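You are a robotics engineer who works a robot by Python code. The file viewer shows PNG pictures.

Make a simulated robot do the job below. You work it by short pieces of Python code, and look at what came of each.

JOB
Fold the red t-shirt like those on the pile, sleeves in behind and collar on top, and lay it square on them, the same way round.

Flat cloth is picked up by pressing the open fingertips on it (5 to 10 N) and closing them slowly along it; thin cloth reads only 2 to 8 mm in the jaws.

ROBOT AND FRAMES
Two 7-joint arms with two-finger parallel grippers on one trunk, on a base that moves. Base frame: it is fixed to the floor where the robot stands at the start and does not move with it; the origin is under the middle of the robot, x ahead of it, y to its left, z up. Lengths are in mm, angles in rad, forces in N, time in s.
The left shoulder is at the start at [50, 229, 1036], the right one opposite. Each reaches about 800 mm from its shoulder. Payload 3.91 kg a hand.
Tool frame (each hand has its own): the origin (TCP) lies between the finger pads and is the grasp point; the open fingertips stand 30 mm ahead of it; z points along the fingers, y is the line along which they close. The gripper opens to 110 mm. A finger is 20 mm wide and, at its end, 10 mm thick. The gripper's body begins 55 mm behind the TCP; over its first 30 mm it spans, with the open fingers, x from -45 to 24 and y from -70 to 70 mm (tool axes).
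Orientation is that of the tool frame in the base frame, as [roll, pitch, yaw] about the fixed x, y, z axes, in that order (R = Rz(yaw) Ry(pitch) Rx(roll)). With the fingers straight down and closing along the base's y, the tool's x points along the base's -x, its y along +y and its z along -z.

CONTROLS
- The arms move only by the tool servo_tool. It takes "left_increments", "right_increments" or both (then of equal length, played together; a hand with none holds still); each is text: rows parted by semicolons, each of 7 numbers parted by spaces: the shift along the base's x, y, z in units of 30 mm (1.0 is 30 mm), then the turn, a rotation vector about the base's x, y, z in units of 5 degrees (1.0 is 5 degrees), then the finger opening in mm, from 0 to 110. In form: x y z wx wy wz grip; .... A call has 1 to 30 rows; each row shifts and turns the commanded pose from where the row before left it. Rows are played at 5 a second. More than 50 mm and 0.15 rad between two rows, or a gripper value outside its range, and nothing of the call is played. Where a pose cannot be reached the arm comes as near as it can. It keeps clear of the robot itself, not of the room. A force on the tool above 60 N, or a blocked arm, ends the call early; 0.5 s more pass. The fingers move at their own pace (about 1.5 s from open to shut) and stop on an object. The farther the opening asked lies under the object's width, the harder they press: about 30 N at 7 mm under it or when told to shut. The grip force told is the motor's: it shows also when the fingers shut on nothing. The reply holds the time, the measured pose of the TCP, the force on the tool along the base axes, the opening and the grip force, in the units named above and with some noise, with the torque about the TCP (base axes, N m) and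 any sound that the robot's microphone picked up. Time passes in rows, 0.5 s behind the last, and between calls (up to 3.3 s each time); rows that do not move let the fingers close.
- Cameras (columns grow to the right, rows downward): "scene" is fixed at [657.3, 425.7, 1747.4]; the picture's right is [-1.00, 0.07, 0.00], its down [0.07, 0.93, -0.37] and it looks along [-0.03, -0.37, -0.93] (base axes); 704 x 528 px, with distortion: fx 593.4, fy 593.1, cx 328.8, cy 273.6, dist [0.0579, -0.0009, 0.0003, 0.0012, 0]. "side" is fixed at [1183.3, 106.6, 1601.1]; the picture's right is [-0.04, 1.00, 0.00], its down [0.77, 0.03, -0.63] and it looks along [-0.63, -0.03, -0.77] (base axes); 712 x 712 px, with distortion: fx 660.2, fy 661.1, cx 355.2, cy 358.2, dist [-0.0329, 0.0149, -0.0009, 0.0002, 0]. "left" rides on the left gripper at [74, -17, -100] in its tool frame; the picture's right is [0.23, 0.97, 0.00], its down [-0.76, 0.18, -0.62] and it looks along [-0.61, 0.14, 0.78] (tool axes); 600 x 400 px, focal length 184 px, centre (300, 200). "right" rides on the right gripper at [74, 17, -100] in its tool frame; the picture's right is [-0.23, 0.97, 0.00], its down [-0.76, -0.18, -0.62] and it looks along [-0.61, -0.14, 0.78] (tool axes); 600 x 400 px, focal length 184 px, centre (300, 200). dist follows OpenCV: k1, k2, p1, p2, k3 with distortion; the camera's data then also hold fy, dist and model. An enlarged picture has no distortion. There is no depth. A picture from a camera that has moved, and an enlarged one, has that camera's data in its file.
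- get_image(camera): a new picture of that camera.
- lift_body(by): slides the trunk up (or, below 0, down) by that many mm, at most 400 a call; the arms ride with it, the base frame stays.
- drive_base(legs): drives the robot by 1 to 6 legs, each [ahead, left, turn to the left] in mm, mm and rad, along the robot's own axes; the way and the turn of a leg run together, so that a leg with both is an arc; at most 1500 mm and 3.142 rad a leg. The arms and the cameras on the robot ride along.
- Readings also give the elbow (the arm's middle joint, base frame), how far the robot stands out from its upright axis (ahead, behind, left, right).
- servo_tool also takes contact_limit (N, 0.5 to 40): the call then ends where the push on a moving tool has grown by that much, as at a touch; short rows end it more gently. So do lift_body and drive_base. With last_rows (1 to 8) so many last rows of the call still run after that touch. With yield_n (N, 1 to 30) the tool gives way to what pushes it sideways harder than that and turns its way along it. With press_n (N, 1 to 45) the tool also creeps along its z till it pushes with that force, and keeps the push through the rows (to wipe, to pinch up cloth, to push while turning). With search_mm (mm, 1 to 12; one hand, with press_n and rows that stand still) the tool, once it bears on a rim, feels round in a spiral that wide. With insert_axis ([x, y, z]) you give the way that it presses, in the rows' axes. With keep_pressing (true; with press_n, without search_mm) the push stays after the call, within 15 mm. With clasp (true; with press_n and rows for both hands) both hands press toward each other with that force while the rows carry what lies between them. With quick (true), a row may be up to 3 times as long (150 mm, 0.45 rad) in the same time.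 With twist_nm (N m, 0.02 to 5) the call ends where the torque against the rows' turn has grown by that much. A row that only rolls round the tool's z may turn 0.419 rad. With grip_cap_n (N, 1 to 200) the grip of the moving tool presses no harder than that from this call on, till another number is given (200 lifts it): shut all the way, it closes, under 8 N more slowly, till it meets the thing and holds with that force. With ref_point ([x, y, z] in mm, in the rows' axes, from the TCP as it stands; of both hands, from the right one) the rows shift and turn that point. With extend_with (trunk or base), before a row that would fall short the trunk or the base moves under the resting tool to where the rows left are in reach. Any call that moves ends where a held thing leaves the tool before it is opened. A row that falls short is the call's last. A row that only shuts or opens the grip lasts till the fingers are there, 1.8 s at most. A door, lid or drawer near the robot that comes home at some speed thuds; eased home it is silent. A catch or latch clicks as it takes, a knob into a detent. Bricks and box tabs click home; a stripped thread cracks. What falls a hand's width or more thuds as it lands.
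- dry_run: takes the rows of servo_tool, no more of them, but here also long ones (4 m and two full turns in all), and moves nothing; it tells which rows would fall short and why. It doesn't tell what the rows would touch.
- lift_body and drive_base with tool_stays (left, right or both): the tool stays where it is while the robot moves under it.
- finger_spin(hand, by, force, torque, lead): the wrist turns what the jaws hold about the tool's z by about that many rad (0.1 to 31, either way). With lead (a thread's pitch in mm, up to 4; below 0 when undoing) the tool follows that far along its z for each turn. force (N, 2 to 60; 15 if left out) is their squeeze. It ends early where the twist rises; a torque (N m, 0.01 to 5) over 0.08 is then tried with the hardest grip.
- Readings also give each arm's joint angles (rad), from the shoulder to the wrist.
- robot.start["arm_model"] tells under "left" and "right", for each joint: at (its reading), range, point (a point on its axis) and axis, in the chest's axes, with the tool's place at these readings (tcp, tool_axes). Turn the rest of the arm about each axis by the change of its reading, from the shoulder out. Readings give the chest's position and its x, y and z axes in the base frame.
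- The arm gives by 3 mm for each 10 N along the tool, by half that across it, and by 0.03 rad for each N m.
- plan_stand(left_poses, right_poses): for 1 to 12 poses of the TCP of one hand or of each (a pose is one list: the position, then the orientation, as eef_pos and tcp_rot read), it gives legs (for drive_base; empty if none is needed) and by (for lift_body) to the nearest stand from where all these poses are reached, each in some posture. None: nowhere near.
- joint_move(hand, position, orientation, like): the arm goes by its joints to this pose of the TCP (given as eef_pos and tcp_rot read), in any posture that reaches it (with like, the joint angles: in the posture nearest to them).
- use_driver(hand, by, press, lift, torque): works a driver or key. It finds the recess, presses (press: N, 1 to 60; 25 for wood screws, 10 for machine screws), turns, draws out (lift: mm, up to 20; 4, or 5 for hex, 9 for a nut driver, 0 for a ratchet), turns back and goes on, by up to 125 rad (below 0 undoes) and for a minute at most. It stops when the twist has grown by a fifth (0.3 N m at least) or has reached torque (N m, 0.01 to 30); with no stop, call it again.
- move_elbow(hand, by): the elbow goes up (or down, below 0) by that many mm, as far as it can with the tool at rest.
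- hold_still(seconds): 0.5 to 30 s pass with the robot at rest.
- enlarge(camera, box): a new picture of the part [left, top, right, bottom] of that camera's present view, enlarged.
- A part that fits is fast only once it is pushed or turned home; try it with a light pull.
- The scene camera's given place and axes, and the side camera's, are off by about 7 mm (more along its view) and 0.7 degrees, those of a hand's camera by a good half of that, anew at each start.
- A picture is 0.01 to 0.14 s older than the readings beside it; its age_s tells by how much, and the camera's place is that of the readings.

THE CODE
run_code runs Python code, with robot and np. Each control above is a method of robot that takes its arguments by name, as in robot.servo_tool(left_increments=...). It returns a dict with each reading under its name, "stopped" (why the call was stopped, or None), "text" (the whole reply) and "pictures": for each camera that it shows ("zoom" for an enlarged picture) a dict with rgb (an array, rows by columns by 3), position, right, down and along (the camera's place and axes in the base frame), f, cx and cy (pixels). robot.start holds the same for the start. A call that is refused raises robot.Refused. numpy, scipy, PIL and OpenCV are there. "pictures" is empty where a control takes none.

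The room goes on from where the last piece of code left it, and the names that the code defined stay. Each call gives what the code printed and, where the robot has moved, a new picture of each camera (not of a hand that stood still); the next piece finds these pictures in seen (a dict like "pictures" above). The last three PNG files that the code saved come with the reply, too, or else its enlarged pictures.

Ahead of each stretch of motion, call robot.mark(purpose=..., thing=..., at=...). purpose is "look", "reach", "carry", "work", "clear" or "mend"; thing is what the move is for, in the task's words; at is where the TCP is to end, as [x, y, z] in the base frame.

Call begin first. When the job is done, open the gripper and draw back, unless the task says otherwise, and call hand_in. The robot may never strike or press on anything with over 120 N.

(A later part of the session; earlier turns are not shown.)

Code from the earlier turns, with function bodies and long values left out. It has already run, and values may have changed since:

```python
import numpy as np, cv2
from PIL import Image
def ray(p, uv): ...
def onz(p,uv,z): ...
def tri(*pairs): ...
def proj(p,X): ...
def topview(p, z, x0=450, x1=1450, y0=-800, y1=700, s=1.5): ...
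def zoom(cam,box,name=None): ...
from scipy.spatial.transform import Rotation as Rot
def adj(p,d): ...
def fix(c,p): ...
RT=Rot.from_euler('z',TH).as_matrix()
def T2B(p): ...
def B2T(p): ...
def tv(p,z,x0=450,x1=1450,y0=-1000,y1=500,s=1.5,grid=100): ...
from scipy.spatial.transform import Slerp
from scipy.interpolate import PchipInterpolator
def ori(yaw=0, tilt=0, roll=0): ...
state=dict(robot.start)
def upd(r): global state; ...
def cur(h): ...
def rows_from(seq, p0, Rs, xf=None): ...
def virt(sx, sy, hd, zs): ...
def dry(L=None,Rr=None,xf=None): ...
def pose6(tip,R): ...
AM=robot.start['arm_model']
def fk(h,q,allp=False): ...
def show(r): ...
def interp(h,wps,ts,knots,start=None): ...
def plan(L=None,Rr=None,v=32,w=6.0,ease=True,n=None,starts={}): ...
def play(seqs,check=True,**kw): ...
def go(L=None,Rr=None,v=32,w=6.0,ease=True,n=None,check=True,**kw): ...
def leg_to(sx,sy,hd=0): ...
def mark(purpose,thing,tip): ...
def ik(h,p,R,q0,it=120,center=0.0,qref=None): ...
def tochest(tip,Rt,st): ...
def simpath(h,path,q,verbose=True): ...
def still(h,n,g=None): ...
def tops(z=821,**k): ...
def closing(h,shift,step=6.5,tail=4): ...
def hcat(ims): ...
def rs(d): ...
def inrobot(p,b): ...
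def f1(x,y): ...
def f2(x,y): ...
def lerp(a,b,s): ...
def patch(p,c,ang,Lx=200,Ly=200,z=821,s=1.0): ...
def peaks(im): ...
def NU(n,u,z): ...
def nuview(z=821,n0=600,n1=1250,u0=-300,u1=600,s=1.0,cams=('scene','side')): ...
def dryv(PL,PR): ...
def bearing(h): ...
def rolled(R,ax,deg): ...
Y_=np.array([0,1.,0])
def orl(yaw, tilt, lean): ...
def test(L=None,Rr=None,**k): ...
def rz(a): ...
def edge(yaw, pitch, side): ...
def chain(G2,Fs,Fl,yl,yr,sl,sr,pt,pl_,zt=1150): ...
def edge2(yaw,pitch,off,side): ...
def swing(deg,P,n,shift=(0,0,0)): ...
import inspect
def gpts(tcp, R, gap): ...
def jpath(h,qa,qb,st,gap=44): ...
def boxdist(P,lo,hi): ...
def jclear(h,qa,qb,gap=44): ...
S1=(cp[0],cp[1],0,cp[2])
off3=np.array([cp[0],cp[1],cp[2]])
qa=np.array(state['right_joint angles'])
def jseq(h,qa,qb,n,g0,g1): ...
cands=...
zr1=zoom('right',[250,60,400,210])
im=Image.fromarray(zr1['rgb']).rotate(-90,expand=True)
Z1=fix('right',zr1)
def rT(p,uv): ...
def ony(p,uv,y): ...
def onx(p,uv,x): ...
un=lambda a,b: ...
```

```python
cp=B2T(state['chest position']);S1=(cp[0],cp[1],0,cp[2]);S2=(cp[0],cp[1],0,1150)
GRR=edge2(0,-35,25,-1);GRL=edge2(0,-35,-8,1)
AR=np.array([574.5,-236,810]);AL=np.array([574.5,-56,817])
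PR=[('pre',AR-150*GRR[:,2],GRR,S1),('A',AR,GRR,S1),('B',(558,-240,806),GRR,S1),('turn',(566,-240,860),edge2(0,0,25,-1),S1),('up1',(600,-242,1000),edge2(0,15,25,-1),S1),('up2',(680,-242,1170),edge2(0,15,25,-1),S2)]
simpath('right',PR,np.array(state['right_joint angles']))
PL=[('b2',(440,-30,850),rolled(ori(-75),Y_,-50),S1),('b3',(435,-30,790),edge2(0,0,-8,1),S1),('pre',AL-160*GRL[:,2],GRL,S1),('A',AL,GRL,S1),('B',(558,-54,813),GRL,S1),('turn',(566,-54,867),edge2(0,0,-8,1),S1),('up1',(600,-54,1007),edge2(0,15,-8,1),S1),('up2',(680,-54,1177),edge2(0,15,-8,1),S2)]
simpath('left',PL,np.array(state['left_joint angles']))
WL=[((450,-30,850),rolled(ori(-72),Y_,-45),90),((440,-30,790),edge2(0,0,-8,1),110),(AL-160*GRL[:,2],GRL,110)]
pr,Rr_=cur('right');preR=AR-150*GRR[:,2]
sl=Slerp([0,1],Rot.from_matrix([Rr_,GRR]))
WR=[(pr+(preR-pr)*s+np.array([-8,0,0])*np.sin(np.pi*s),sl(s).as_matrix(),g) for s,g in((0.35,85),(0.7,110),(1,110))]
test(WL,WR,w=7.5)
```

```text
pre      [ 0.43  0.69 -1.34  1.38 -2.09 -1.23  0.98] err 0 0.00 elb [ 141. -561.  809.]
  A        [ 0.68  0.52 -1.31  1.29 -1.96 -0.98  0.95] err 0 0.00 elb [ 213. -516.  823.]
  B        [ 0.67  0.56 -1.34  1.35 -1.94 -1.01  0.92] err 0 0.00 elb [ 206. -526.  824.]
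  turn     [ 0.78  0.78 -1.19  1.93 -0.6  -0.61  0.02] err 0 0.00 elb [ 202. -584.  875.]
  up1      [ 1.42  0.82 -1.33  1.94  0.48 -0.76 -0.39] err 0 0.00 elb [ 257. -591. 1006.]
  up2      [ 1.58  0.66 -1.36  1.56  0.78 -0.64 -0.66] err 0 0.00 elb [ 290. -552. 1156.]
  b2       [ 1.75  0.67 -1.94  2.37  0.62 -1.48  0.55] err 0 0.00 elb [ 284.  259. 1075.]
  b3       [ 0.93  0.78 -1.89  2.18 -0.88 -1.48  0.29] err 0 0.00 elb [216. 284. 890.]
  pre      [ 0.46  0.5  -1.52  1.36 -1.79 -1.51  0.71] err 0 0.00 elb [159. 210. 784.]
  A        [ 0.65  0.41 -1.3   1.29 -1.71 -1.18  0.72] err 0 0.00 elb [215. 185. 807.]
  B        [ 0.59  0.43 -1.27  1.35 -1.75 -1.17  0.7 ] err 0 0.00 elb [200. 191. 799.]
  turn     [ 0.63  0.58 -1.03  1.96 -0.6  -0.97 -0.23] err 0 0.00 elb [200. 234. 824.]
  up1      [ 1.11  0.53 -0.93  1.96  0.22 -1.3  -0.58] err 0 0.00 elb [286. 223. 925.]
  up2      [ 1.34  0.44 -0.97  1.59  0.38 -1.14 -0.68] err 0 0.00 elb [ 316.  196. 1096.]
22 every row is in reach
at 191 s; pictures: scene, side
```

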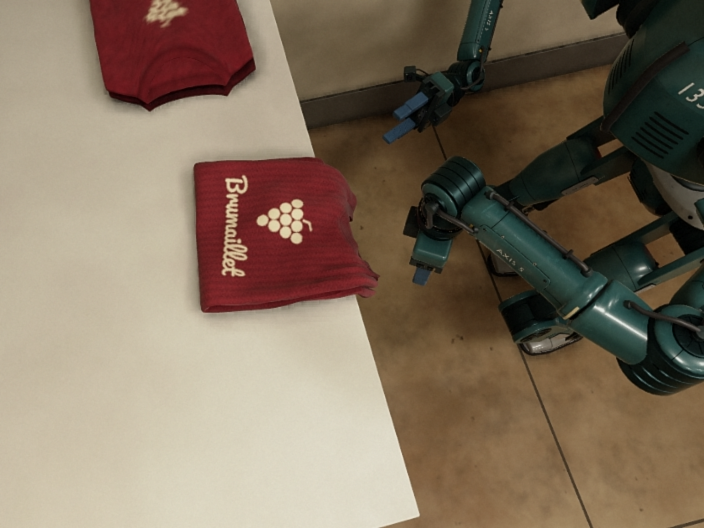

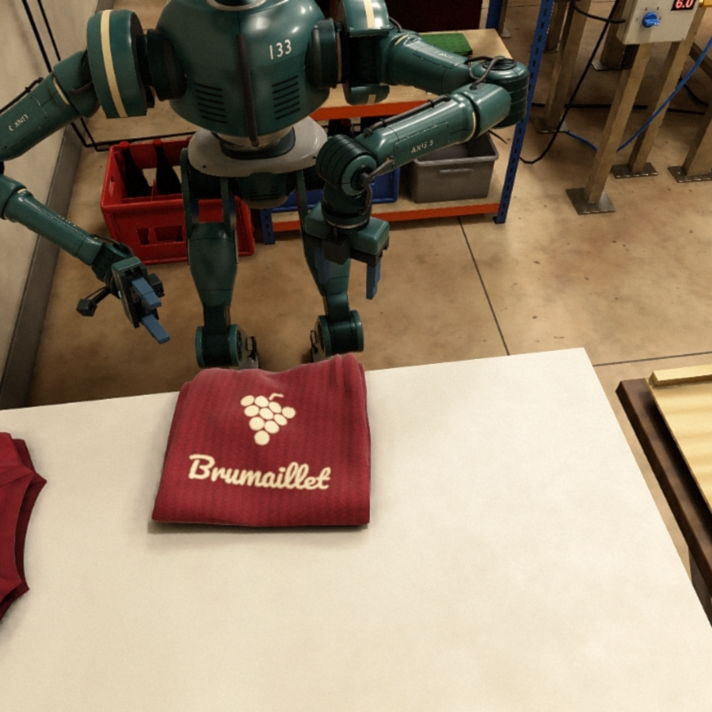

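```python
r=go(WL,WR,w=7.5)
```

```text
t 196.2 stopped: None
  left tip [446.1 -33.  726.7] z [ 0.81 -0.14  0.57] y [-0.57 -0.    0.82] F [-0.2 -0.2 -0.6] gap 109.6 gf 0.0 q [ 0.79  0.44 -2.05  1.36 -1.41 -1.82  0.7 ] elb [230. 194. 826.]
  right tip [ 463.1 -299.4  732. ] z [0.74 0.42 0.52] y [ 0.57  0.   -0.82] F [-0.3  0.7  0.5] gap 109.2 gf 0.0 q [ 0.43  0.7  -1.35  1.38 -2.08 -1.24  0.98] elb [ 143. -562.  810.]
  base [ -16.  -146.7] 0.17 chest z 1035.8 out [520.0, 300.0, 420.0, 480.0]
at 196 s; pictures: scene, right, left, side
```

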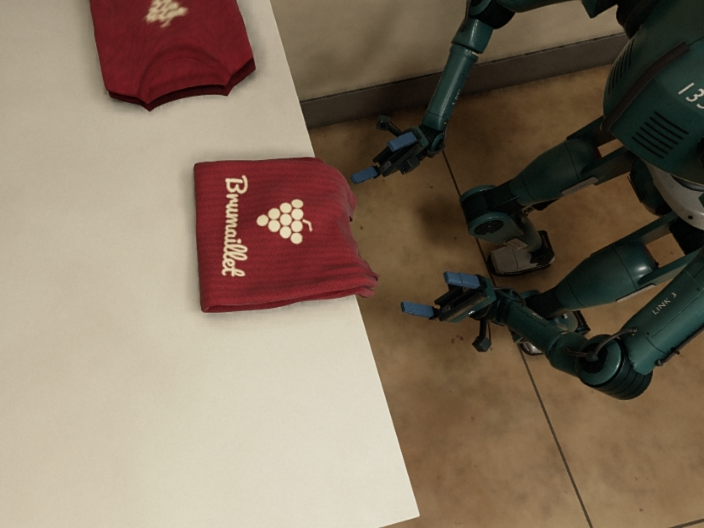

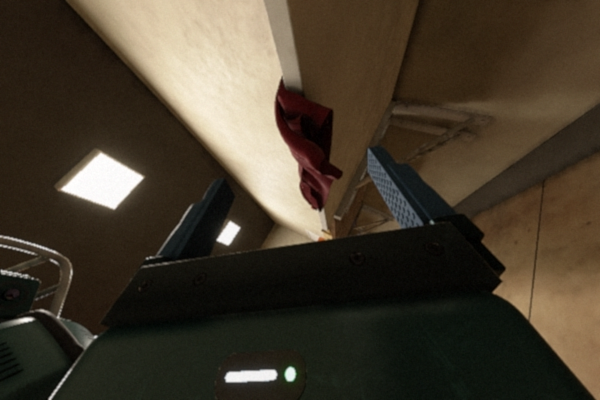

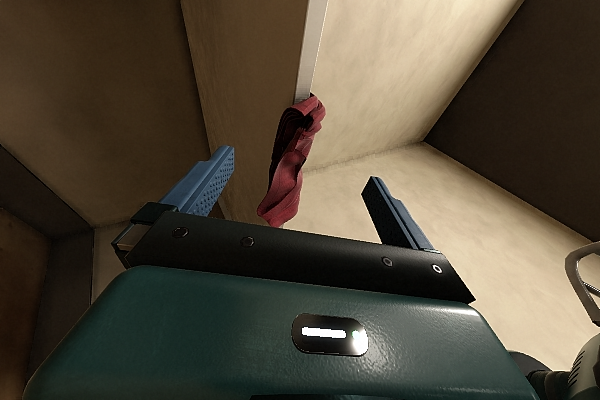

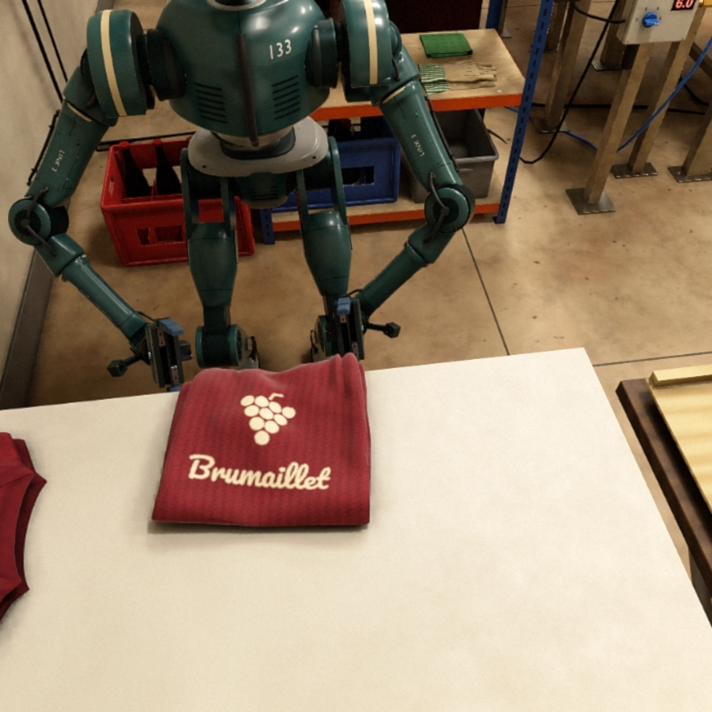

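```python
zr2=zoom('right',[225,70,405,220]);Image.fromarray(zr2['rgb']).rotate(-90,expand=True).resize((800,1200),Image.BICUBIC).save('a.png')
zl2=zoom('left',[210,85,390,235]);Image.fromarray(zl2['rgb']).rotate(90,expand=True).resize((800,1200),Image.BICUBIC).save('b.png')
print(zr2['rgb'].shape,zl2['rgb'].shape)
```

```text
(400, 600, 3) (400, 600, 3)
at 196 s; pictures: a.png, b.png
```

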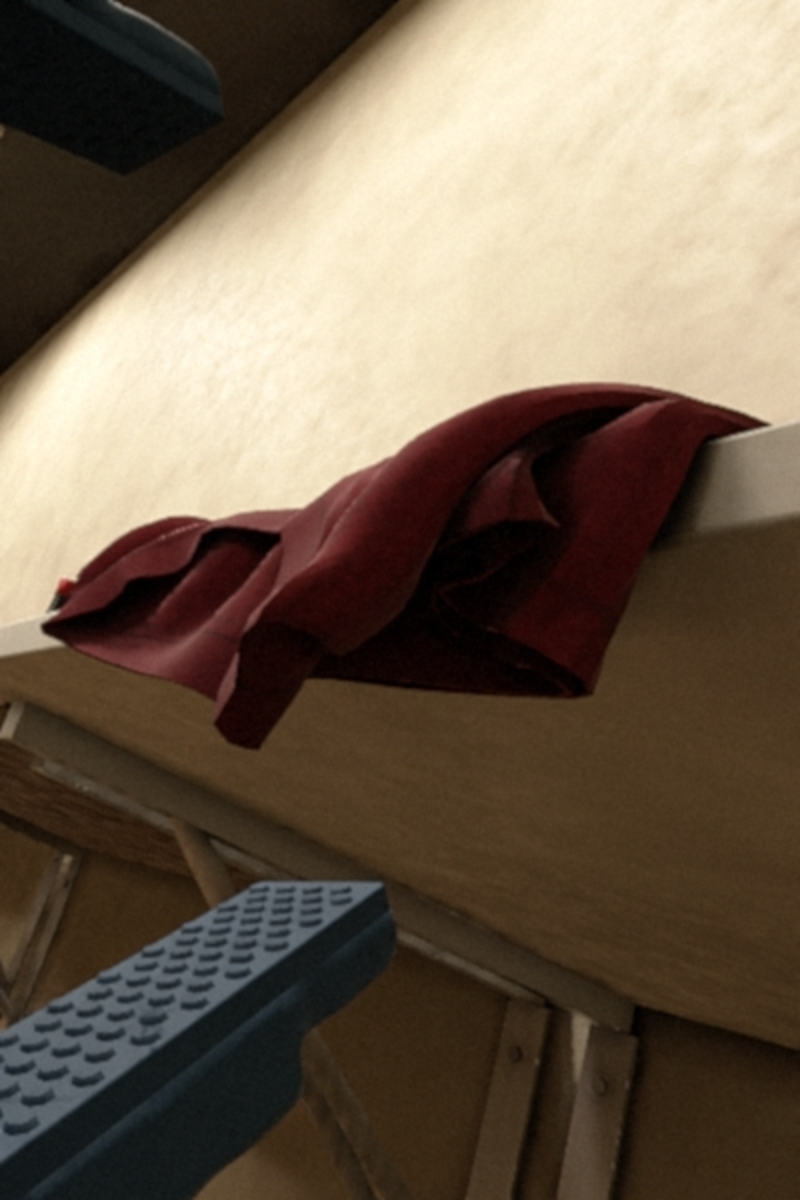

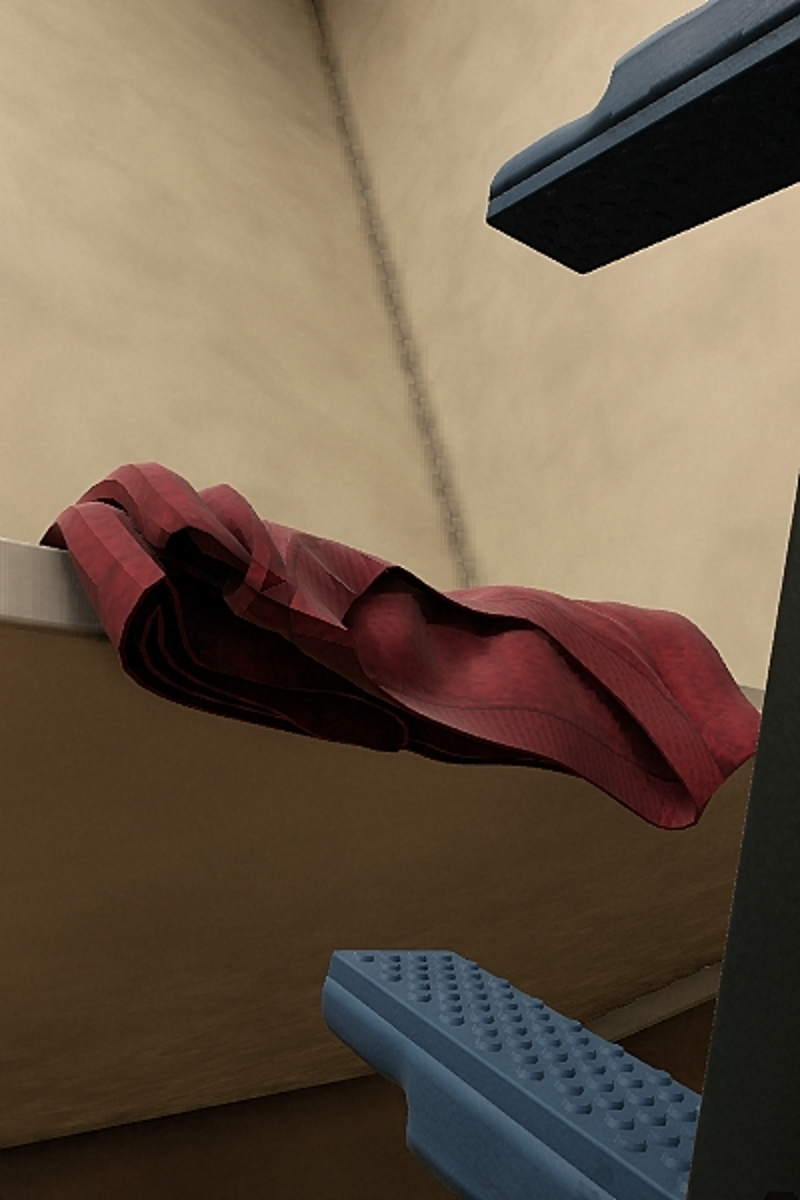

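```python
Z2=fix('right',zr2);ZL2=fix('left',zl2)
ur=lambda a,b:(b/2,399.5-a/2);ul=lambda a,b:(599.5-b/2,a/2)
def T3(*p):
    x,e=tri(*p);return B2T(x).round(0),e
print('hem R',T3((Z1,un(303,353)),(Z2,ur(592,695))))
print('collar tip R',T3((Z1,un(155,404)),(Z2,ur(250,748))),T3((Z2,ur(250,748)),(ZL2,ul(690,826))))
print('sleeve R',T3((Z1,un(268,293)),(Z2,ur(558,525))))
print('collar tip L',T3((Z1,un(38,335)),(Z2,ur(44,628))),T3((Z2,ur(44,628)),(ZL2,ul(346,628))))
print('slab R cam: top',onx(Z2,ur(720,440),582),onx(Z2,ur(798,423),582),'bottom',onx(Z2,ur(660,545),582),onx(Z2,ur(798,517),582))
print('slab L cam: top',onx(ZL2,ul(2,540),582),onx(ZL2,ul(60,549),582),'bottom',onx(ZL2,ul(2,624),582),onx(ZL2,ul(100,635),582))
print('camL',B2T(ZL2['position']).round(0))
for nm,uv in dict(hem_low=(122,660),hem_out=(165,575),hem_in1=(180,705),hem_in2=(300,735),hem_in3=(400,750),sh=(170,535),sh2=(230,600),top=(145,462)).items():
    print(nm,[tuple(int(a) for a in onx(ZL2,ul(*uv),x)) for x in (580,565,550,535,520)])
for nm,uv in dict(hem=(592,695),hem2=(450,688),hem3=(320,678),fold=(440,595),sh=(330,655),sh2=(250,625),sh3=(400,610)).items():
    print(nm,[tuple(int(a) for a in onx(Z2,ur(*uv),x)) for x in (580,565,550,535,520,505)])
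Image.fromarray(tops(z=835,x0=460,x1=860,y0=-380,y1=80,s=0.7)).save('a.png')
```

```text
hem R (array([ 581., -265.,  757.]), [1.1, 1.1])
collar tip R (array([ 541., -195.,  727.]), [0.8, 0.8]) (array([ 535., -201.,  732.]), [6.4, 6.4])
sleeve R (array([ 556., -270.,  787.]), [1.2, 1.2])
collar tip L (array([521., -62., 768.]), [2.8, 2.8]) (array([515., -65., 768.]), [2.9, 2.9])
slab R cam: top [ 582. -284.  822.] [ 582. -302.  821.] bottom [ 582. -273.  796.] [ 582. -304.  796.]
slab L cam: top [582. -14. 829.] [582. -28. 830.] bottom [582. -15. 803.] [582. -39. 805.]
camL [356.  57. 643.]
hem_low [(580, -43, 797), (565, -37, 786), (550, -30, 776), (535, -23, 766), (520, -16, 756)]
hem_out [(580, -56, 828), (565, -49, 816), (550, -41, 804), (535, -33, 791), (520, -26, 779)]
hem_in1 [(580, -58, 786), (565, -51, 776), (550, -43, 766), (535, -35, 757), (520, -27, 747)]
hem_in2 [(580, -94, 781), (565, -84, 772), (550, -74, 763), (535, -64, 754), (520, -53, 744)]
hem_in3 [(580, -129, 781), (565, -117, 771), (550, -104, 762), (535, -92, 753), (520, -79, 744)]
sh [(580, -58, 844), (565, -51, 830), (550, -43, 817), (535, -35, 804), (520, -27, 790)]
sh2 [(580, -76, 825), (565, -67, 813), (550, -58, 800), (535, -49, 788), (520, -40, 776)]
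top [(580, -52, 870), (565, -44, 855), (550, -37, 840), (535, -30, 825), (520, -23, 809)]
hem [(580, -264, 757), (565, -278, 750), (550, -291, 742), (535, -304, 735), (520, -318, 728), (505, -331, 720)]
hem2 [(580, -219, 761), (565, -237, 754), (550, -254, 746), (535, -271, 738), (520, -288, 730), (505, -305, 722)]
hem3 [(580, -160, 768), (565, -182, 760), (550, -205, 751), (535, -227, 743), (520, -249, 735), (505, -271, 726)]
fold [(580, -206, 792), (565, -224, 781), (550, -243, 771), (535, -261, 760), (520, -279, 750), (505, -297, 740)]
sh [(580, -162, 776), (565, -184, 767), (550, -206, 758), (535, -228, 749), (520, -250, 740), (505, -272, 731)]
sh2 [(580, -106, 793), (565, -132, 783), (550, -159, 772), (535, -186, 762), (520, -213, 751), (505, -240, 741)]
sh3 [(580, -190, 789), (565, -210, 779), (550, -229, 768), (535, -249, 758), (520, -269, 748), (505, -288, 738)]
at 196 s; pictures: a.png
```

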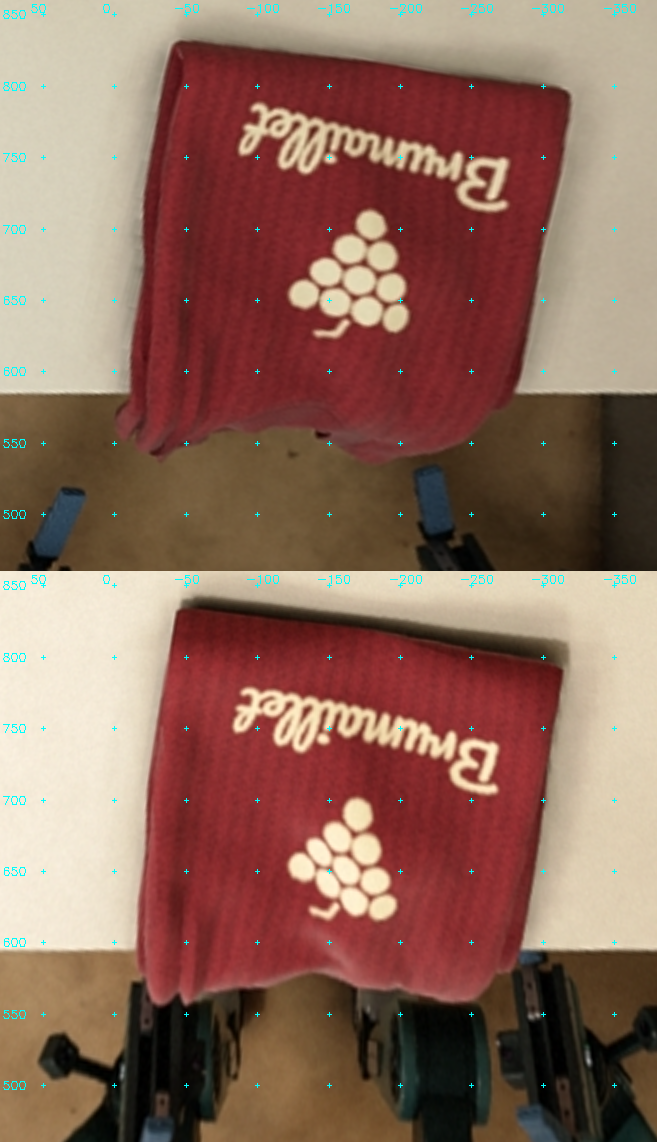

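```python
nn=np.array([-np.sin(np.radians(35)),0,np.cos(np.radians(35))])
def midp(x,y,z,g): return np.array([x,y,z],float)+nn*g/2
YL,YR=-67,-226
AL=midp(604,YL,785,110);AR=midp(604,YR,766,110)
print(AL,AR)
mark('reach','red t-shirt, overhanging collar end',AR-[0,0,30])
r=go([(AL-60*GRL[:,2]+[0,0,-2],GRL,110),(AL,GRL,110)],[(AR-60*GRR[:,2]+[0,0,-2],GRR,110),(AR,GRR,110)],v=20)
zr3=zoom('right',[180,40,450,260]);Image.fromarray(zr3['rgb']).rotate(-90,expand=True).resize((600,900),Image.BICUBIC).save('a.png')
zl3=zoom('left',[150,40,420,260]);Image.fromarray(zl3['rgb']).rotate(90,expand=True).resize((600,900),Image.BICUBIC).save('b.png')
```

```text
[572.453296   -67.         830.05336244] [ 572.453296   -226.          811.05336244]
t 198.9 stopped: None
  left tip [572.1 -67.2 829.9] z [ 0.81 -0.14  0.57] y [-0.58 -0.    0.82] F [-0.4 -0.3 -0.7] gap 109.6 gf 0.0 q [ 1.    0.4  -1.85  1.34 -1.29 -1.48  0.69] elb [276. 184. 873.]
  right tip [ 572.7 -226.   811.4] z [0.74 0.43 0.52] y [ 0.57 -0.   -0.82] F [-0.5  0.8  0.8] gap 109.2 gf 0.1 q [ 0.66  0.5  -1.28  1.31 -1.98 -0.96  0.93] elb [ 212. -511.  817.]
  base [ -16.  -146.7] 0.17 chest z 1035.1 out [630.0, 300.0, 410.0, 440.0]
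at 199 s; pictures: scene, right, left, side, a.png, b.png
```

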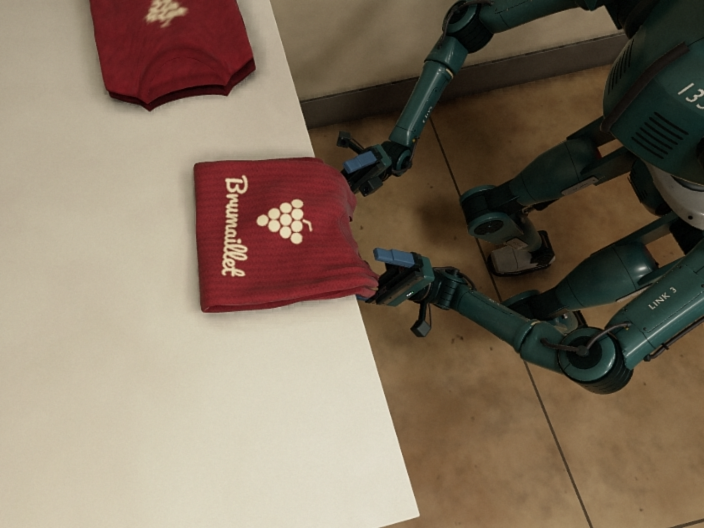

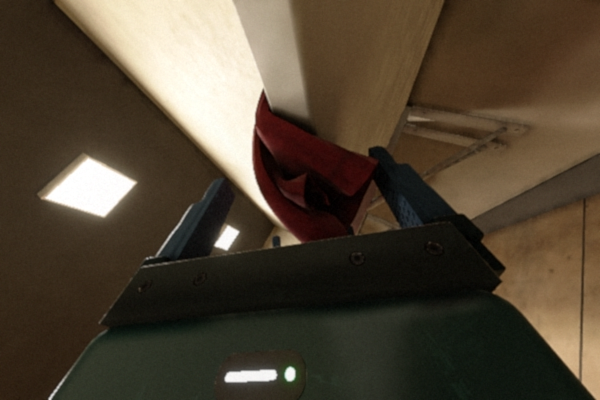

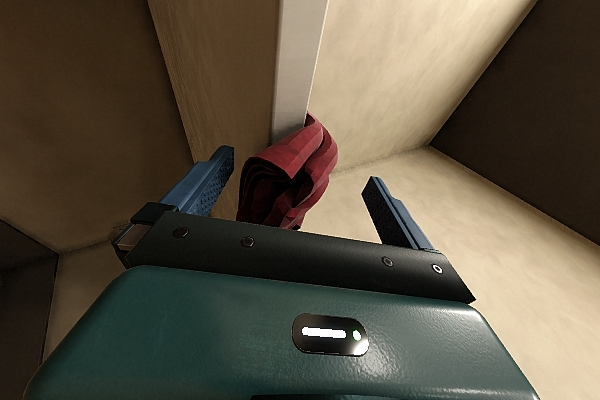

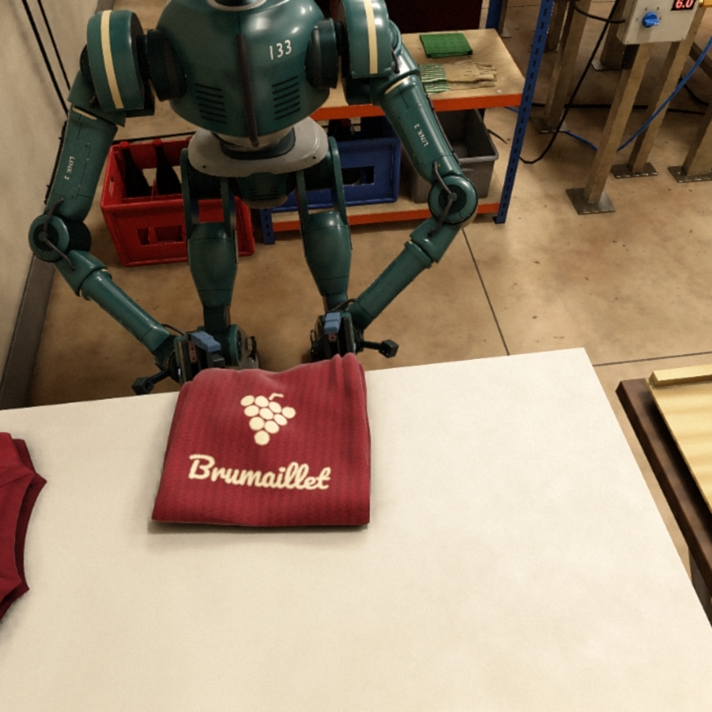

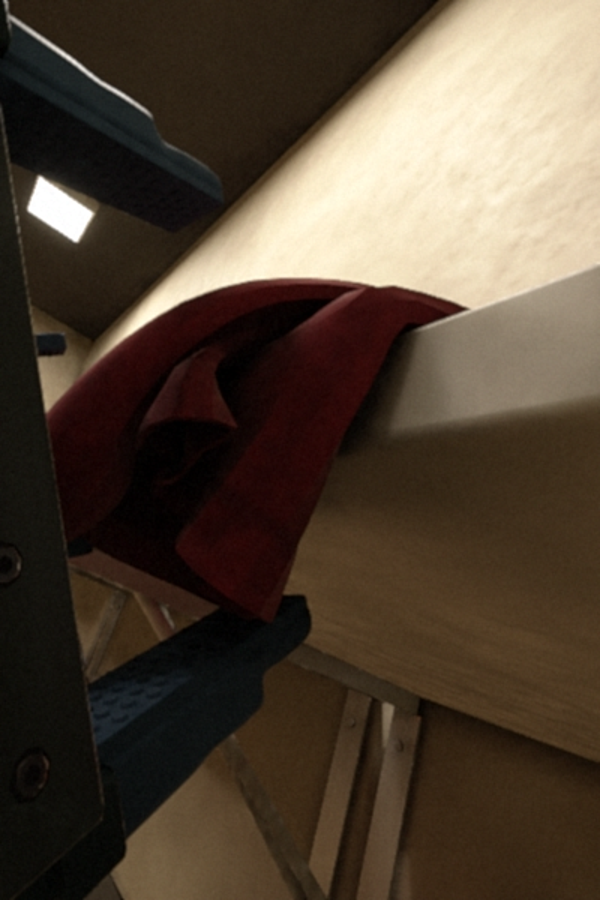

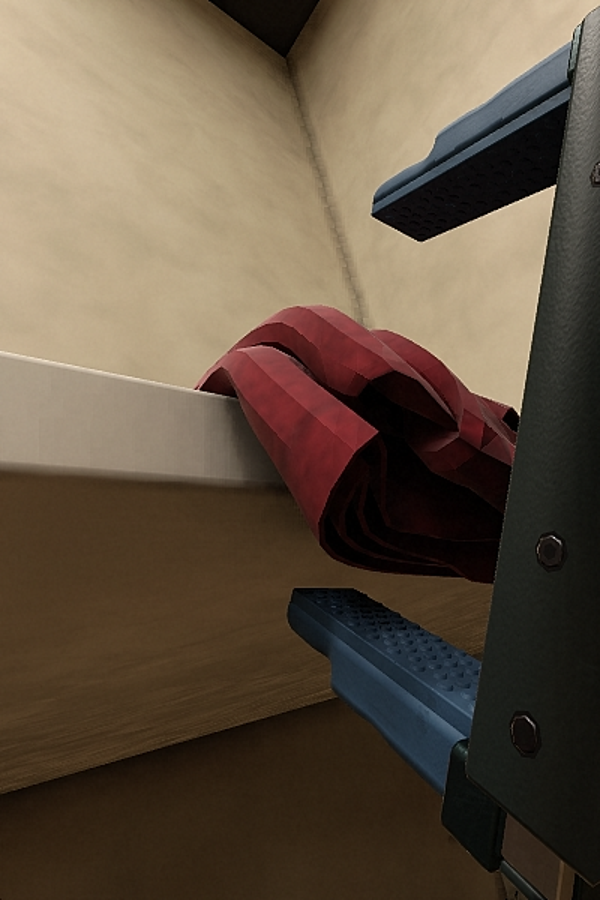

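```python
Z3=fix('right',zr3);ZL3=fix('left',zl3)
ur3=lambda a,b:(b/1.5,399.5-a/1.5);ul3=lambda a,b:(599.5-b/1.5,a/1.5)
def xz(*pairs):
    A=np.zeros((2,2));b=np.zeros(2)
    for p,uv in pairs:
        o,v=rT(p,uv);o=o[[0,2]];v=v[[0,2]];v=v/np.linalg.norm(v);M=np.eye(2)-np.outer(v,v);A+=M;b+=M@o
    return np.linalg.solve(A,b).round(1)
print('R top',xz((Z1,un(398,208)),(Z2,ur(798,423)),(Z3,ur3(470,309))),'bottom',xz((Z1,un(398,269)),(Z2,ur(798,517)),(Z3,ur3(470,422))))
print('R x=582',onx(Z3,ur3(470,309),582),onx(Z3,ur3(470,422),582))
print('L top',xz((ZL2,ul(30,544)),(ZL3,ul3(190,388))),'bottom',xz((ZL2,ul(50,629)),(ZL3,ul3(190,482))))
print('L x=582',onx(ZL3,ul3(190,388),582),onx(ZL3,ul3(190,482),582))
print('L hem',T3((ZL2,ul(122,655)),(ZL3,ul3(320,535))),T3((ZL2,ul(165,575)),(ZL3,ul3(378,432))),T3((ZL2,ul(170,535)),(ZL3,ul3(370,380))))
print('R hem',T3((Z2,ur(592,695)),(Z3,ur3(272,622))))
# where the lower pad tips appear
for h,Z,f in(('left',ZL3,lambda uv:(uv[1]*1.5,(599.5-uv[0])*1.5)),('right',Z3,lambda uv:((399.5-uv[1])*1.5,uv[0]*1.5))):
    p,R=cur(h);g=state[h+'_finger_gap']
    print(h,[np.round(f(proj(Z,T2B(p+s*g/2*R[:,1]+t*10*R[:,0]))[0])) for s in(-1,1) for t in(-1,1)])
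```

```text
R top [580.5 820.2] bottom [578.4 793.9]
R x=582 [ 582. -292.  822.] [ 582. -295.  797.]
L top [569.  818.9] bottom [581.7 803.6]
L x=582 [582. -23. 830.] [582. -23. 804.]
L hem (array([551., -31., 778.]), [0.1, 0.1]) (array([534., -33., 790.]), [0.2, 0.2]) (array([535., -35., 803.]), [0.3, 0.3])
R hem (array([ 578., -265.,  757.]), [0.5, 0.5])
left [array([347., 594.]), array([283., 594.]), array([413., 250.]), array([361., 223.])]
right [array([169., 247.]), array([220., 218.]), array([237., 595.]), array([300., 595.])]
at 199 s; pictures: none, as the robot has not moved
```

```python
def gseq(pts,y,R,n):
    pts=np.array(pts,float);G=np.linspace(110,22,n+1)[1:]
    f=PchipInterpolator(-pts[:,2],pts[:,:2],axis=0);out=[]
    for g in G:
        x,z=f(-g);out.append((midp(x,y,z,g),R,g))
    last=out[-1][0]
    return out+[(last,R,14)]+[(last,R,0)]*5
sR=gseq([(604,766,110),(600,781,98),(584,783,83),(570,785,65),(563,799,42),(561,810,22)],YR,GRR,13)
sL=gseq([(604,785,110),(600,789,98),(586,790,83),(573,791,65),(566,806,42),(564,819,22)],YL,GRL,13)
print(sR[-1][0],sL[-1][0])
r=play({'left':sL,'right':sR},contact_limit=14)
zr4=zoom('right',[180,40,450,260]);Image.fromarray(zr4['rgb']).rotate(-90,expand=True).resize((600,900),Image.BICUBIC).save('a.png')
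zl4=zoom('left',[150,40,420,260]);Image.fromarray(zl4['rgb']).rotate(90,expand=True).resize((600,900),Image.BICUBIC).save('b.png')
```

```text
[ 554.6906592  -226.          819.01067249] [557.6906592  -67.         828.01067249]
t 208.6 stopped: None
  left tip [557.6 -67.  827.7] z [ 0.81 -0.13  0.56] y [-0.57  0.    0.82] F [-0.3 -0.3 -0.7] gap 8.0 gf 13.1 q [ 0.98  0.42 -1.84  1.4  -1.3  -1.51  0.66] elb [271. 190. 869.]
  right tip [ 554.5 -226.2  818.6] z [0.74 0.42 0.52] y [ 0.58 -0.   -0.82] F [0.  0.6 0.6] gap 10.4 gf 28.8 q [ 0.63  0.54 -1.26  1.4  -1.96 -0.95  0.87] elb [ 200. -522.  816.]
  base [ -16.  -146.7] 0.17 chest z 1035.1 out [590.0, 300.0, 410.0, 450.0]
at 209 s; pictures: scene, right, left, side, a.png, b.png
```

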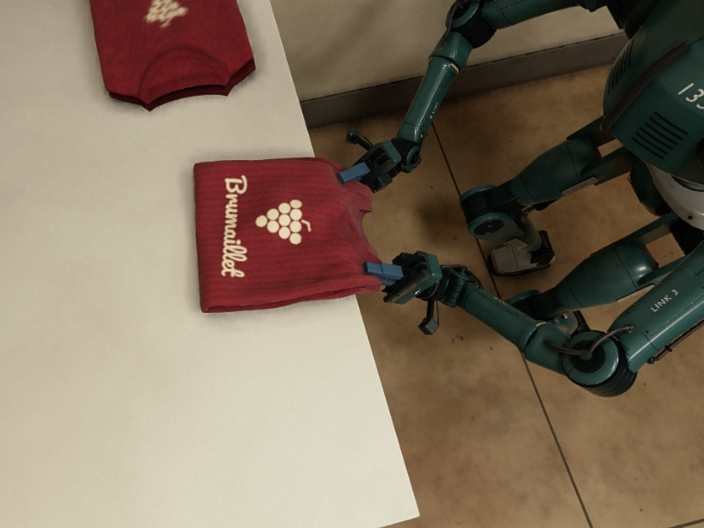

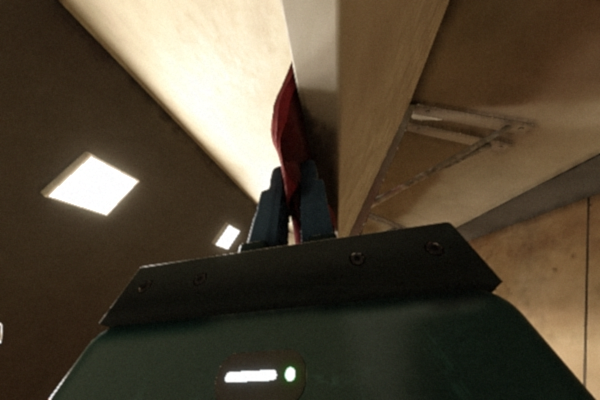

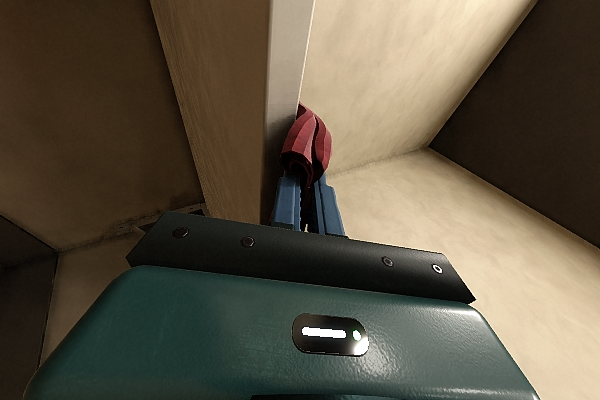

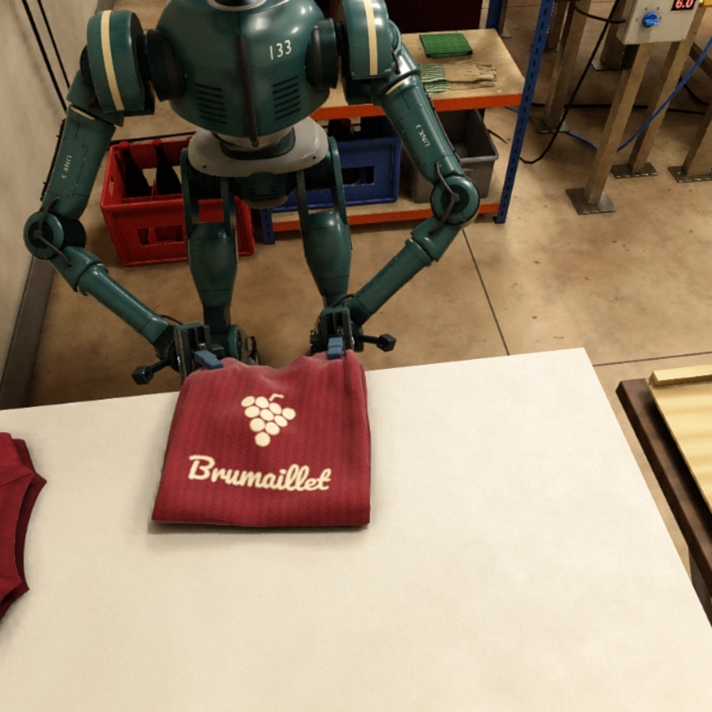

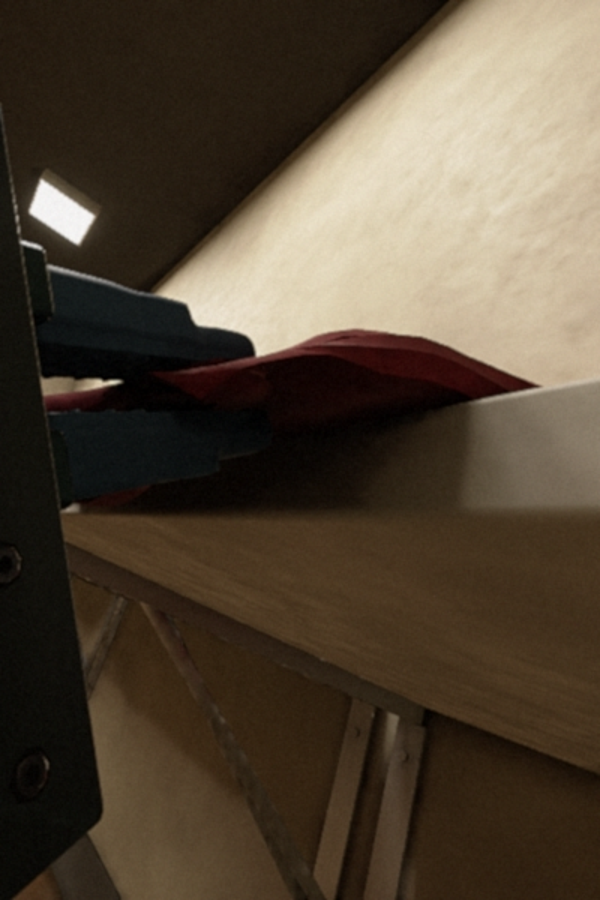

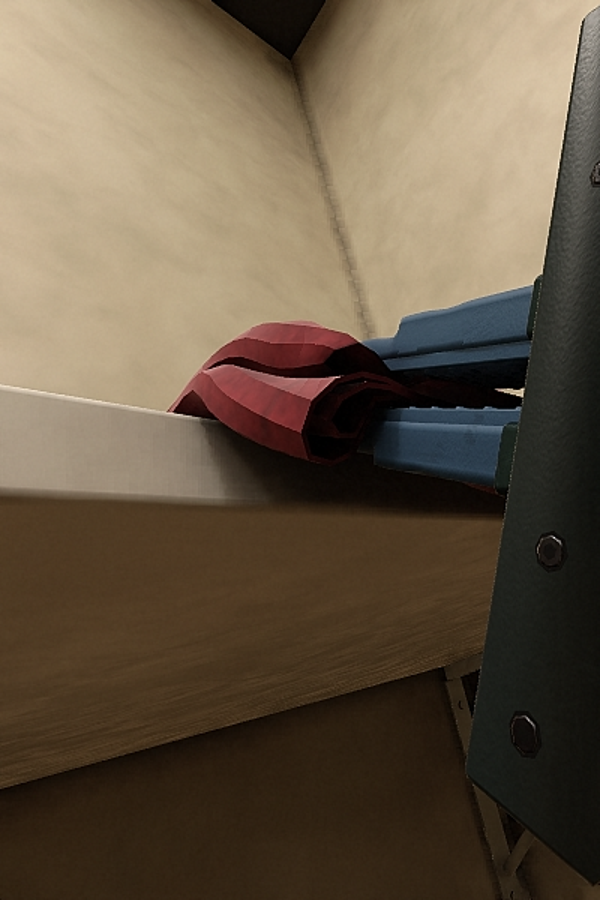

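```python
SC=fix('scene',robot.get_image(camera='scene')['pictures']['scene']);SD=fix('side',robot.get_image(camera='side')['pictures']['side'])
def overlay(Z,pts,name,col=(0,255,0),sc=1):
    im=np.ascontiguousarray(Z['rgb'].copy())
    if sc!=1: im=cv2.resize(im,None,fx=sc,fy=sc,interpolation=cv2.INTER_CUBIC)
    for X in pts:
        u=proj(Z,T2B(np.array(X,float)))[0]*sc
        if np.abs(u).max()<5000: cv2.drawMarker(im,(int(round(u[0])),int(round(u[1]))),col,cv2.MARKER_CROSS,7,1)
    if name: Image.fromarray(im).save(name)
    return im
pts=[]
for h in('left','right'):
    p,R=cur(h);g=state[h+'_finger_gap'];up=R[:,1]*np.sign(R[2,1])
    pts+=[p+up*(g/2+9)+t*9*R[:,0] for t in(-1,1)]
za=fix('scene',zoom('scene',[300,140,440,300]));zb=fix('side',zoom('side',[170,290,390,400]))
overlay(za,pts,'a.png');overlay(zb,pts,'b.png')
Image.fromarray(tops(z=848,x0=580,x1=1000,y0=-760,y1=-400,s=0.6)[:700]).save('c.png')
```

```text
at 209 s; pictures: a.png, b.png, c.png
```

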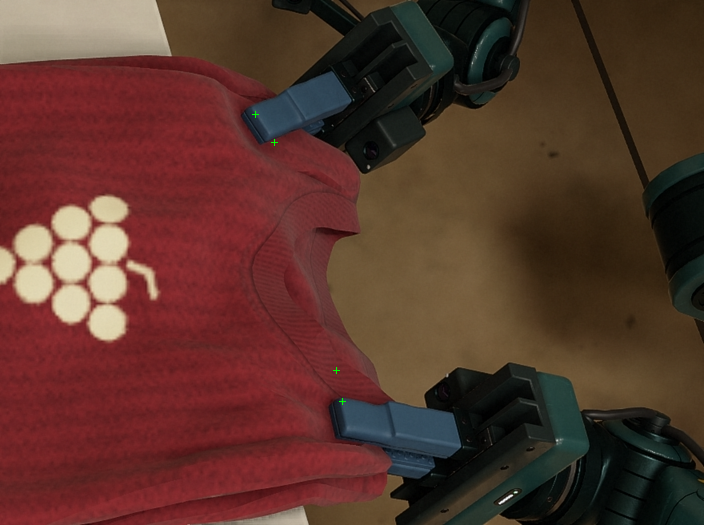

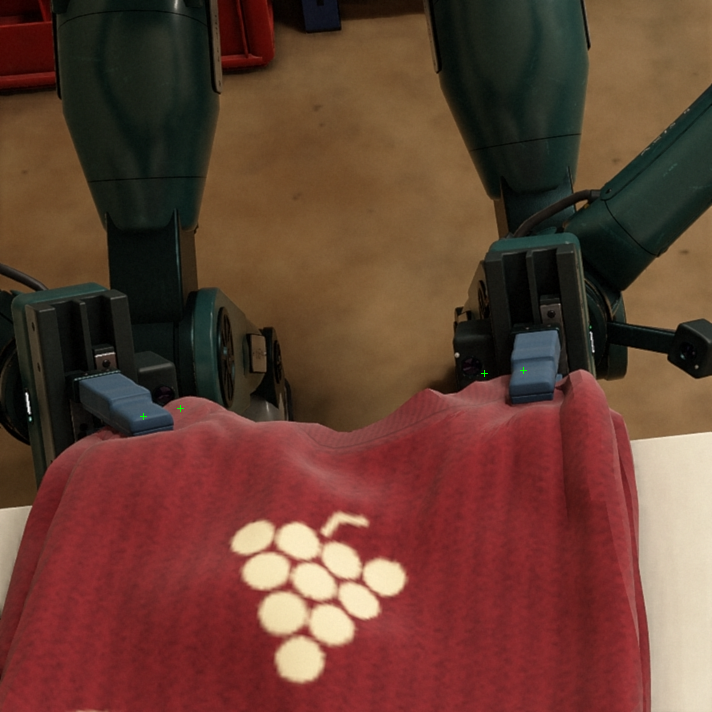

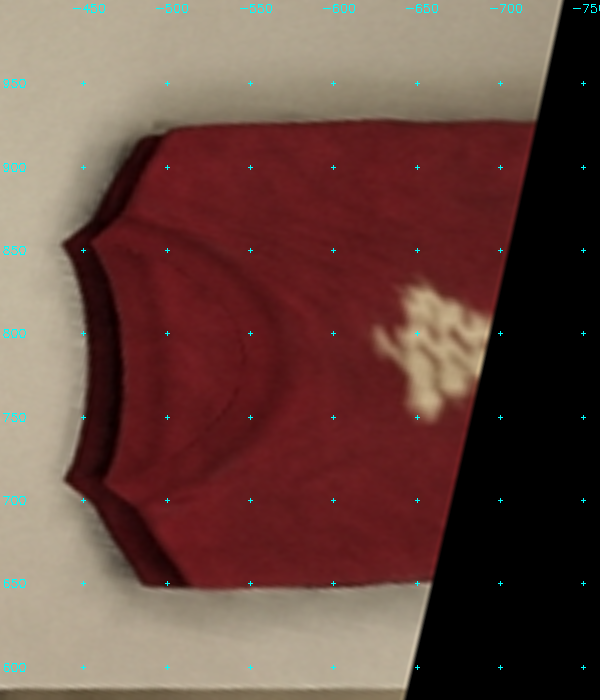

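```python
print('knee R',T3((SC,(462,205)),(SD,(215,340))))
print('thigh R',T3((SC,(550,160)),(SD,(210,245))))
print('thigh L',T3((SC,(590,275)),(SD,(328,240))))
for uv in((352,240),(345,190),(332,160),(188,165),(186,240)):
    print(uv,[tuple(int(a) for a in onx(SD,uv,x)) for x in(-16,40,100)])
zoom('scene',[420,60,704,380],'a.png');zoom('side',[130,100,400,390],'b.png')
print(state['trunk travel left (down, up)'])
```

```text
knee R (array([ 232., -276.,  520.]), [7.5, 7.5])
thigh R (array([  68., -270.,  648.]), [2.9, 2.9])
thigh L (array([ 84.,  -9., 640.]), [9.7, 9.7])
(352, 240) [(-16, 49, 555), (40, 42, 604), (100, 34, 656)]
(345, 190) [(-16, 34, 701), (40, 27, 743), (100, 20, 788)]
(332, 160) [(-16, 7, 781), (40, 1, 820), (100, -5, 861)]
(188, 165) [(-16, -293, 797), (40, -284, 835), (100, -275, 875)]
(186, 240) [(-16, -335, 601), (40, -324, 647), (100, -313, 697)]
[-256.0, 247.0]
at 209 s; pictures: a.png, b.png
```

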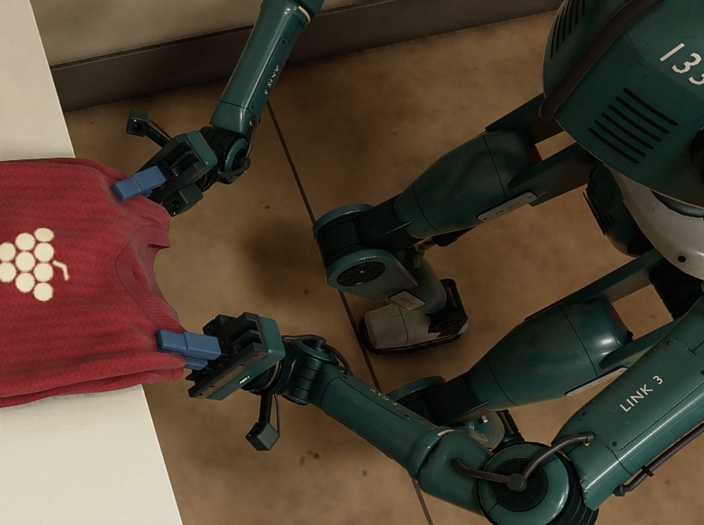

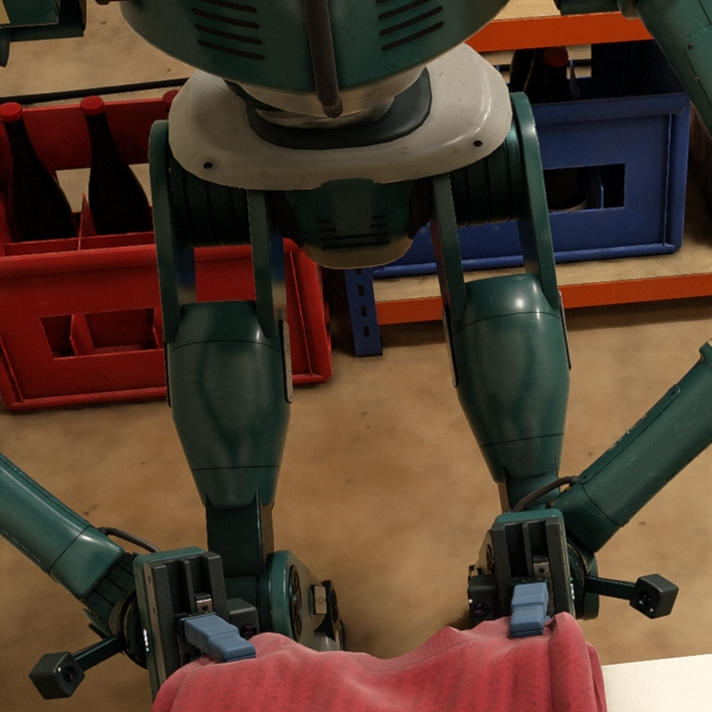

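```python
Ry=lambda d:Rot.from_euler('y',d,degrees=True).as_matrix()
OFFL=np.array([1,11,-11.]);OFFR=np.array([5,-3,-2.])
def pair(M,psi,phi,th,hd=0,half=85,sk=7.5):
    Rp=rz(psi)@Ry(phi)@rz(sk)@Ry(th-phi);M=np.array(M,float)
    return (M+half*Rp[:,1]-rz(hd)@OFFL,Rp@edge(-8,0,1)),(M-half*Rp[:,1]-rz(hd)@OFFR,Rp@edge(25,0,-1))
print(pair((559,-141.5,816.5),-7.5,0,-35,half=86.5)[0][0],pair((559,-141.5,816.5),-7.5,0,-35,half=86.5)[1][0],cur('left')[0],cur('right')[0])
LO,HI=np.array(AM['right']['range']).T
def runpath(steps,q0,verbose=False,sub=4):
    out={};worst=9;info=[]
    for k,h in enumerate(('left','right')):
        q=np.array(q0[h]);prev=None
        for name,(M,psi,phi,th),st in steps:
            tip,Rt=pair(M,psi,phi,th,st[2])[k];p,R=tochest(tip,Rt,st)
            if prev is not None:
                sl=Slerp([0,1],Rot.from_matrix([prev[1],R]))
                for s in np.linspace(0,1,sub+1)[1:-1]: q=ik(h,prev[0]+(p-prev[0])*s,sl(s).as_matrix(),q,it=12,center=0.2)[0]
            q,ep,er,pts=ik(h,p,R,q,it=22,center=0.2);prev=(p,R)
            el=rz(st[2])@pts[3]+np.array([st[0],st[1],st[3]]);mg=min((q-LO).min(),(HI-q).min())-ep/20-er*5
            worst=min(worst,mg);info.append((h,name,mg,el))
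            if verbose: print('  %-5s %-6s'%(h,name),q.round(2),'err %.0f %.2f'%(ep,er),'mg %.2f'%mg,'elb',el.round(0))
        out[h]=q
    return out,worst,info
cp=B2T(state['chest position']);S1=(cp[0],cp[1],0,cp[2])
q0={h:state[h+'_joint angles'] for h in('left','right')}
for zs,thh in((1180,30),(1230,45)):
    S2=(cp[0],cp[1],0,zs)
    steps=[('now',((559,-141.5,816.5),-7.5,0,-35),S1),('turn',((562,-141.5,865),-7.5,10,0),S1),('up1',((590,-145,960),-7.5,45,20),S1),('up2',((690,-157,1160),-7.5,90,thh),S2)]
    qq,w,_=runpath(steps,q0,True)
```

```text
[558.  -66.  827.5] [ 554.  -225.   818.5] [557.57169537 -67.02093265 827.73597969] [ 554.52230717 -226.20385356  818.61315743]
  left  now    [ 0.9   0.44 -1.72  1.39 -1.39 -1.43  0.64] err 0 0.00 mg 0.57 elb [258. 193. 854.]
  left  turn   [ 1.01  0.65 -1.47  1.99 -0.51 -1.19  0.02] err 0 0.00 mg 0.53 elb [255. 250. 900.]
  left  up1    [ 1.39  0.6  -1.3   1.95  0.38 -1.28 -0.4 ] err 0 0.00 mg 0.56 elb [296. 240. 993.]
  left  up2    [ 1.62  0.37 -1.27  1.3   0.84 -1.09 -0.87] err 0 0.00 mg 0.77 elb [ 329.  173. 1201.]
  right now    [ 0.63  0.54 -1.27  1.41 -1.95 -0.95  0.86] err 0 0.00 mg 0.92 elb [ 201. -521.  816.]
  right turn   [ 0.72  0.73 -1.13  1.96 -0.57 -0.64 -0.06] err 0 0.00 mg 0.55 elb [ 199. -572.  857.]
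  right up1    [ 1.2   0.77 -1.21  2.    0.37 -0.85 -0.31] err 0 0.00 mg 0.51 elb [ 256. -581.  957.]
  right up2    [ 1.46  0.6  -1.22  1.55  0.83 -0.85 -0.53] err 0 0.00 mg 0.96 elb [ 299. -538. 1156.]
  left  now    [ 0.9   0.44 -1.72  1.39 -1.39 -1.43  0.64] err 0 0.00 mg 0.57 elb [258. 193. 854.]
  left  turn   [ 1.01  0.65 -1.47  1.99 -0.51 -1.19  0.02] err 0 0.00 mg 0.53 elb [255. 250. 900.]
  left  up1    [ 1.39  0.6  -1.3   1.95  0.38 -1.28 -0.4 ] err 0 0.00 mg 0.56 elb [296. 240. 993.]
  left  up2    [ 1.63  0.26 -1.29  1.08  1.04 -1.22 -0.98] err 0 0.00 mg 0.66 elb [ 337.  142. 1255.]
  right now    [ 0.63  0.54 -1.27  1.41 -1.95 -0.95  0.86] err 0 0.00 mg 0.92 elb [ 201. -521.  816.]
  right turn   [ 0.72  0.73 -1.13  1.96 -0.57 -0.64 -0.06] err 0 0.00 mg 0.55 elb [ 199. -572.  857.]
  right up1    [ 1.2   0.77 -1.21  2.    0.37 -0.85 -0.31] err 0 0.00 mg 0.51 elb [ 256. -581.  957.]
  right up2    [ 1.48  0.56 -1.26  1.4   1.15 -0.9  -0.69] err 0 0.00 mg 0.96 elb [ 305. -528. 1210.]
at 209 s; pictures: none, as the robot has not moved
```

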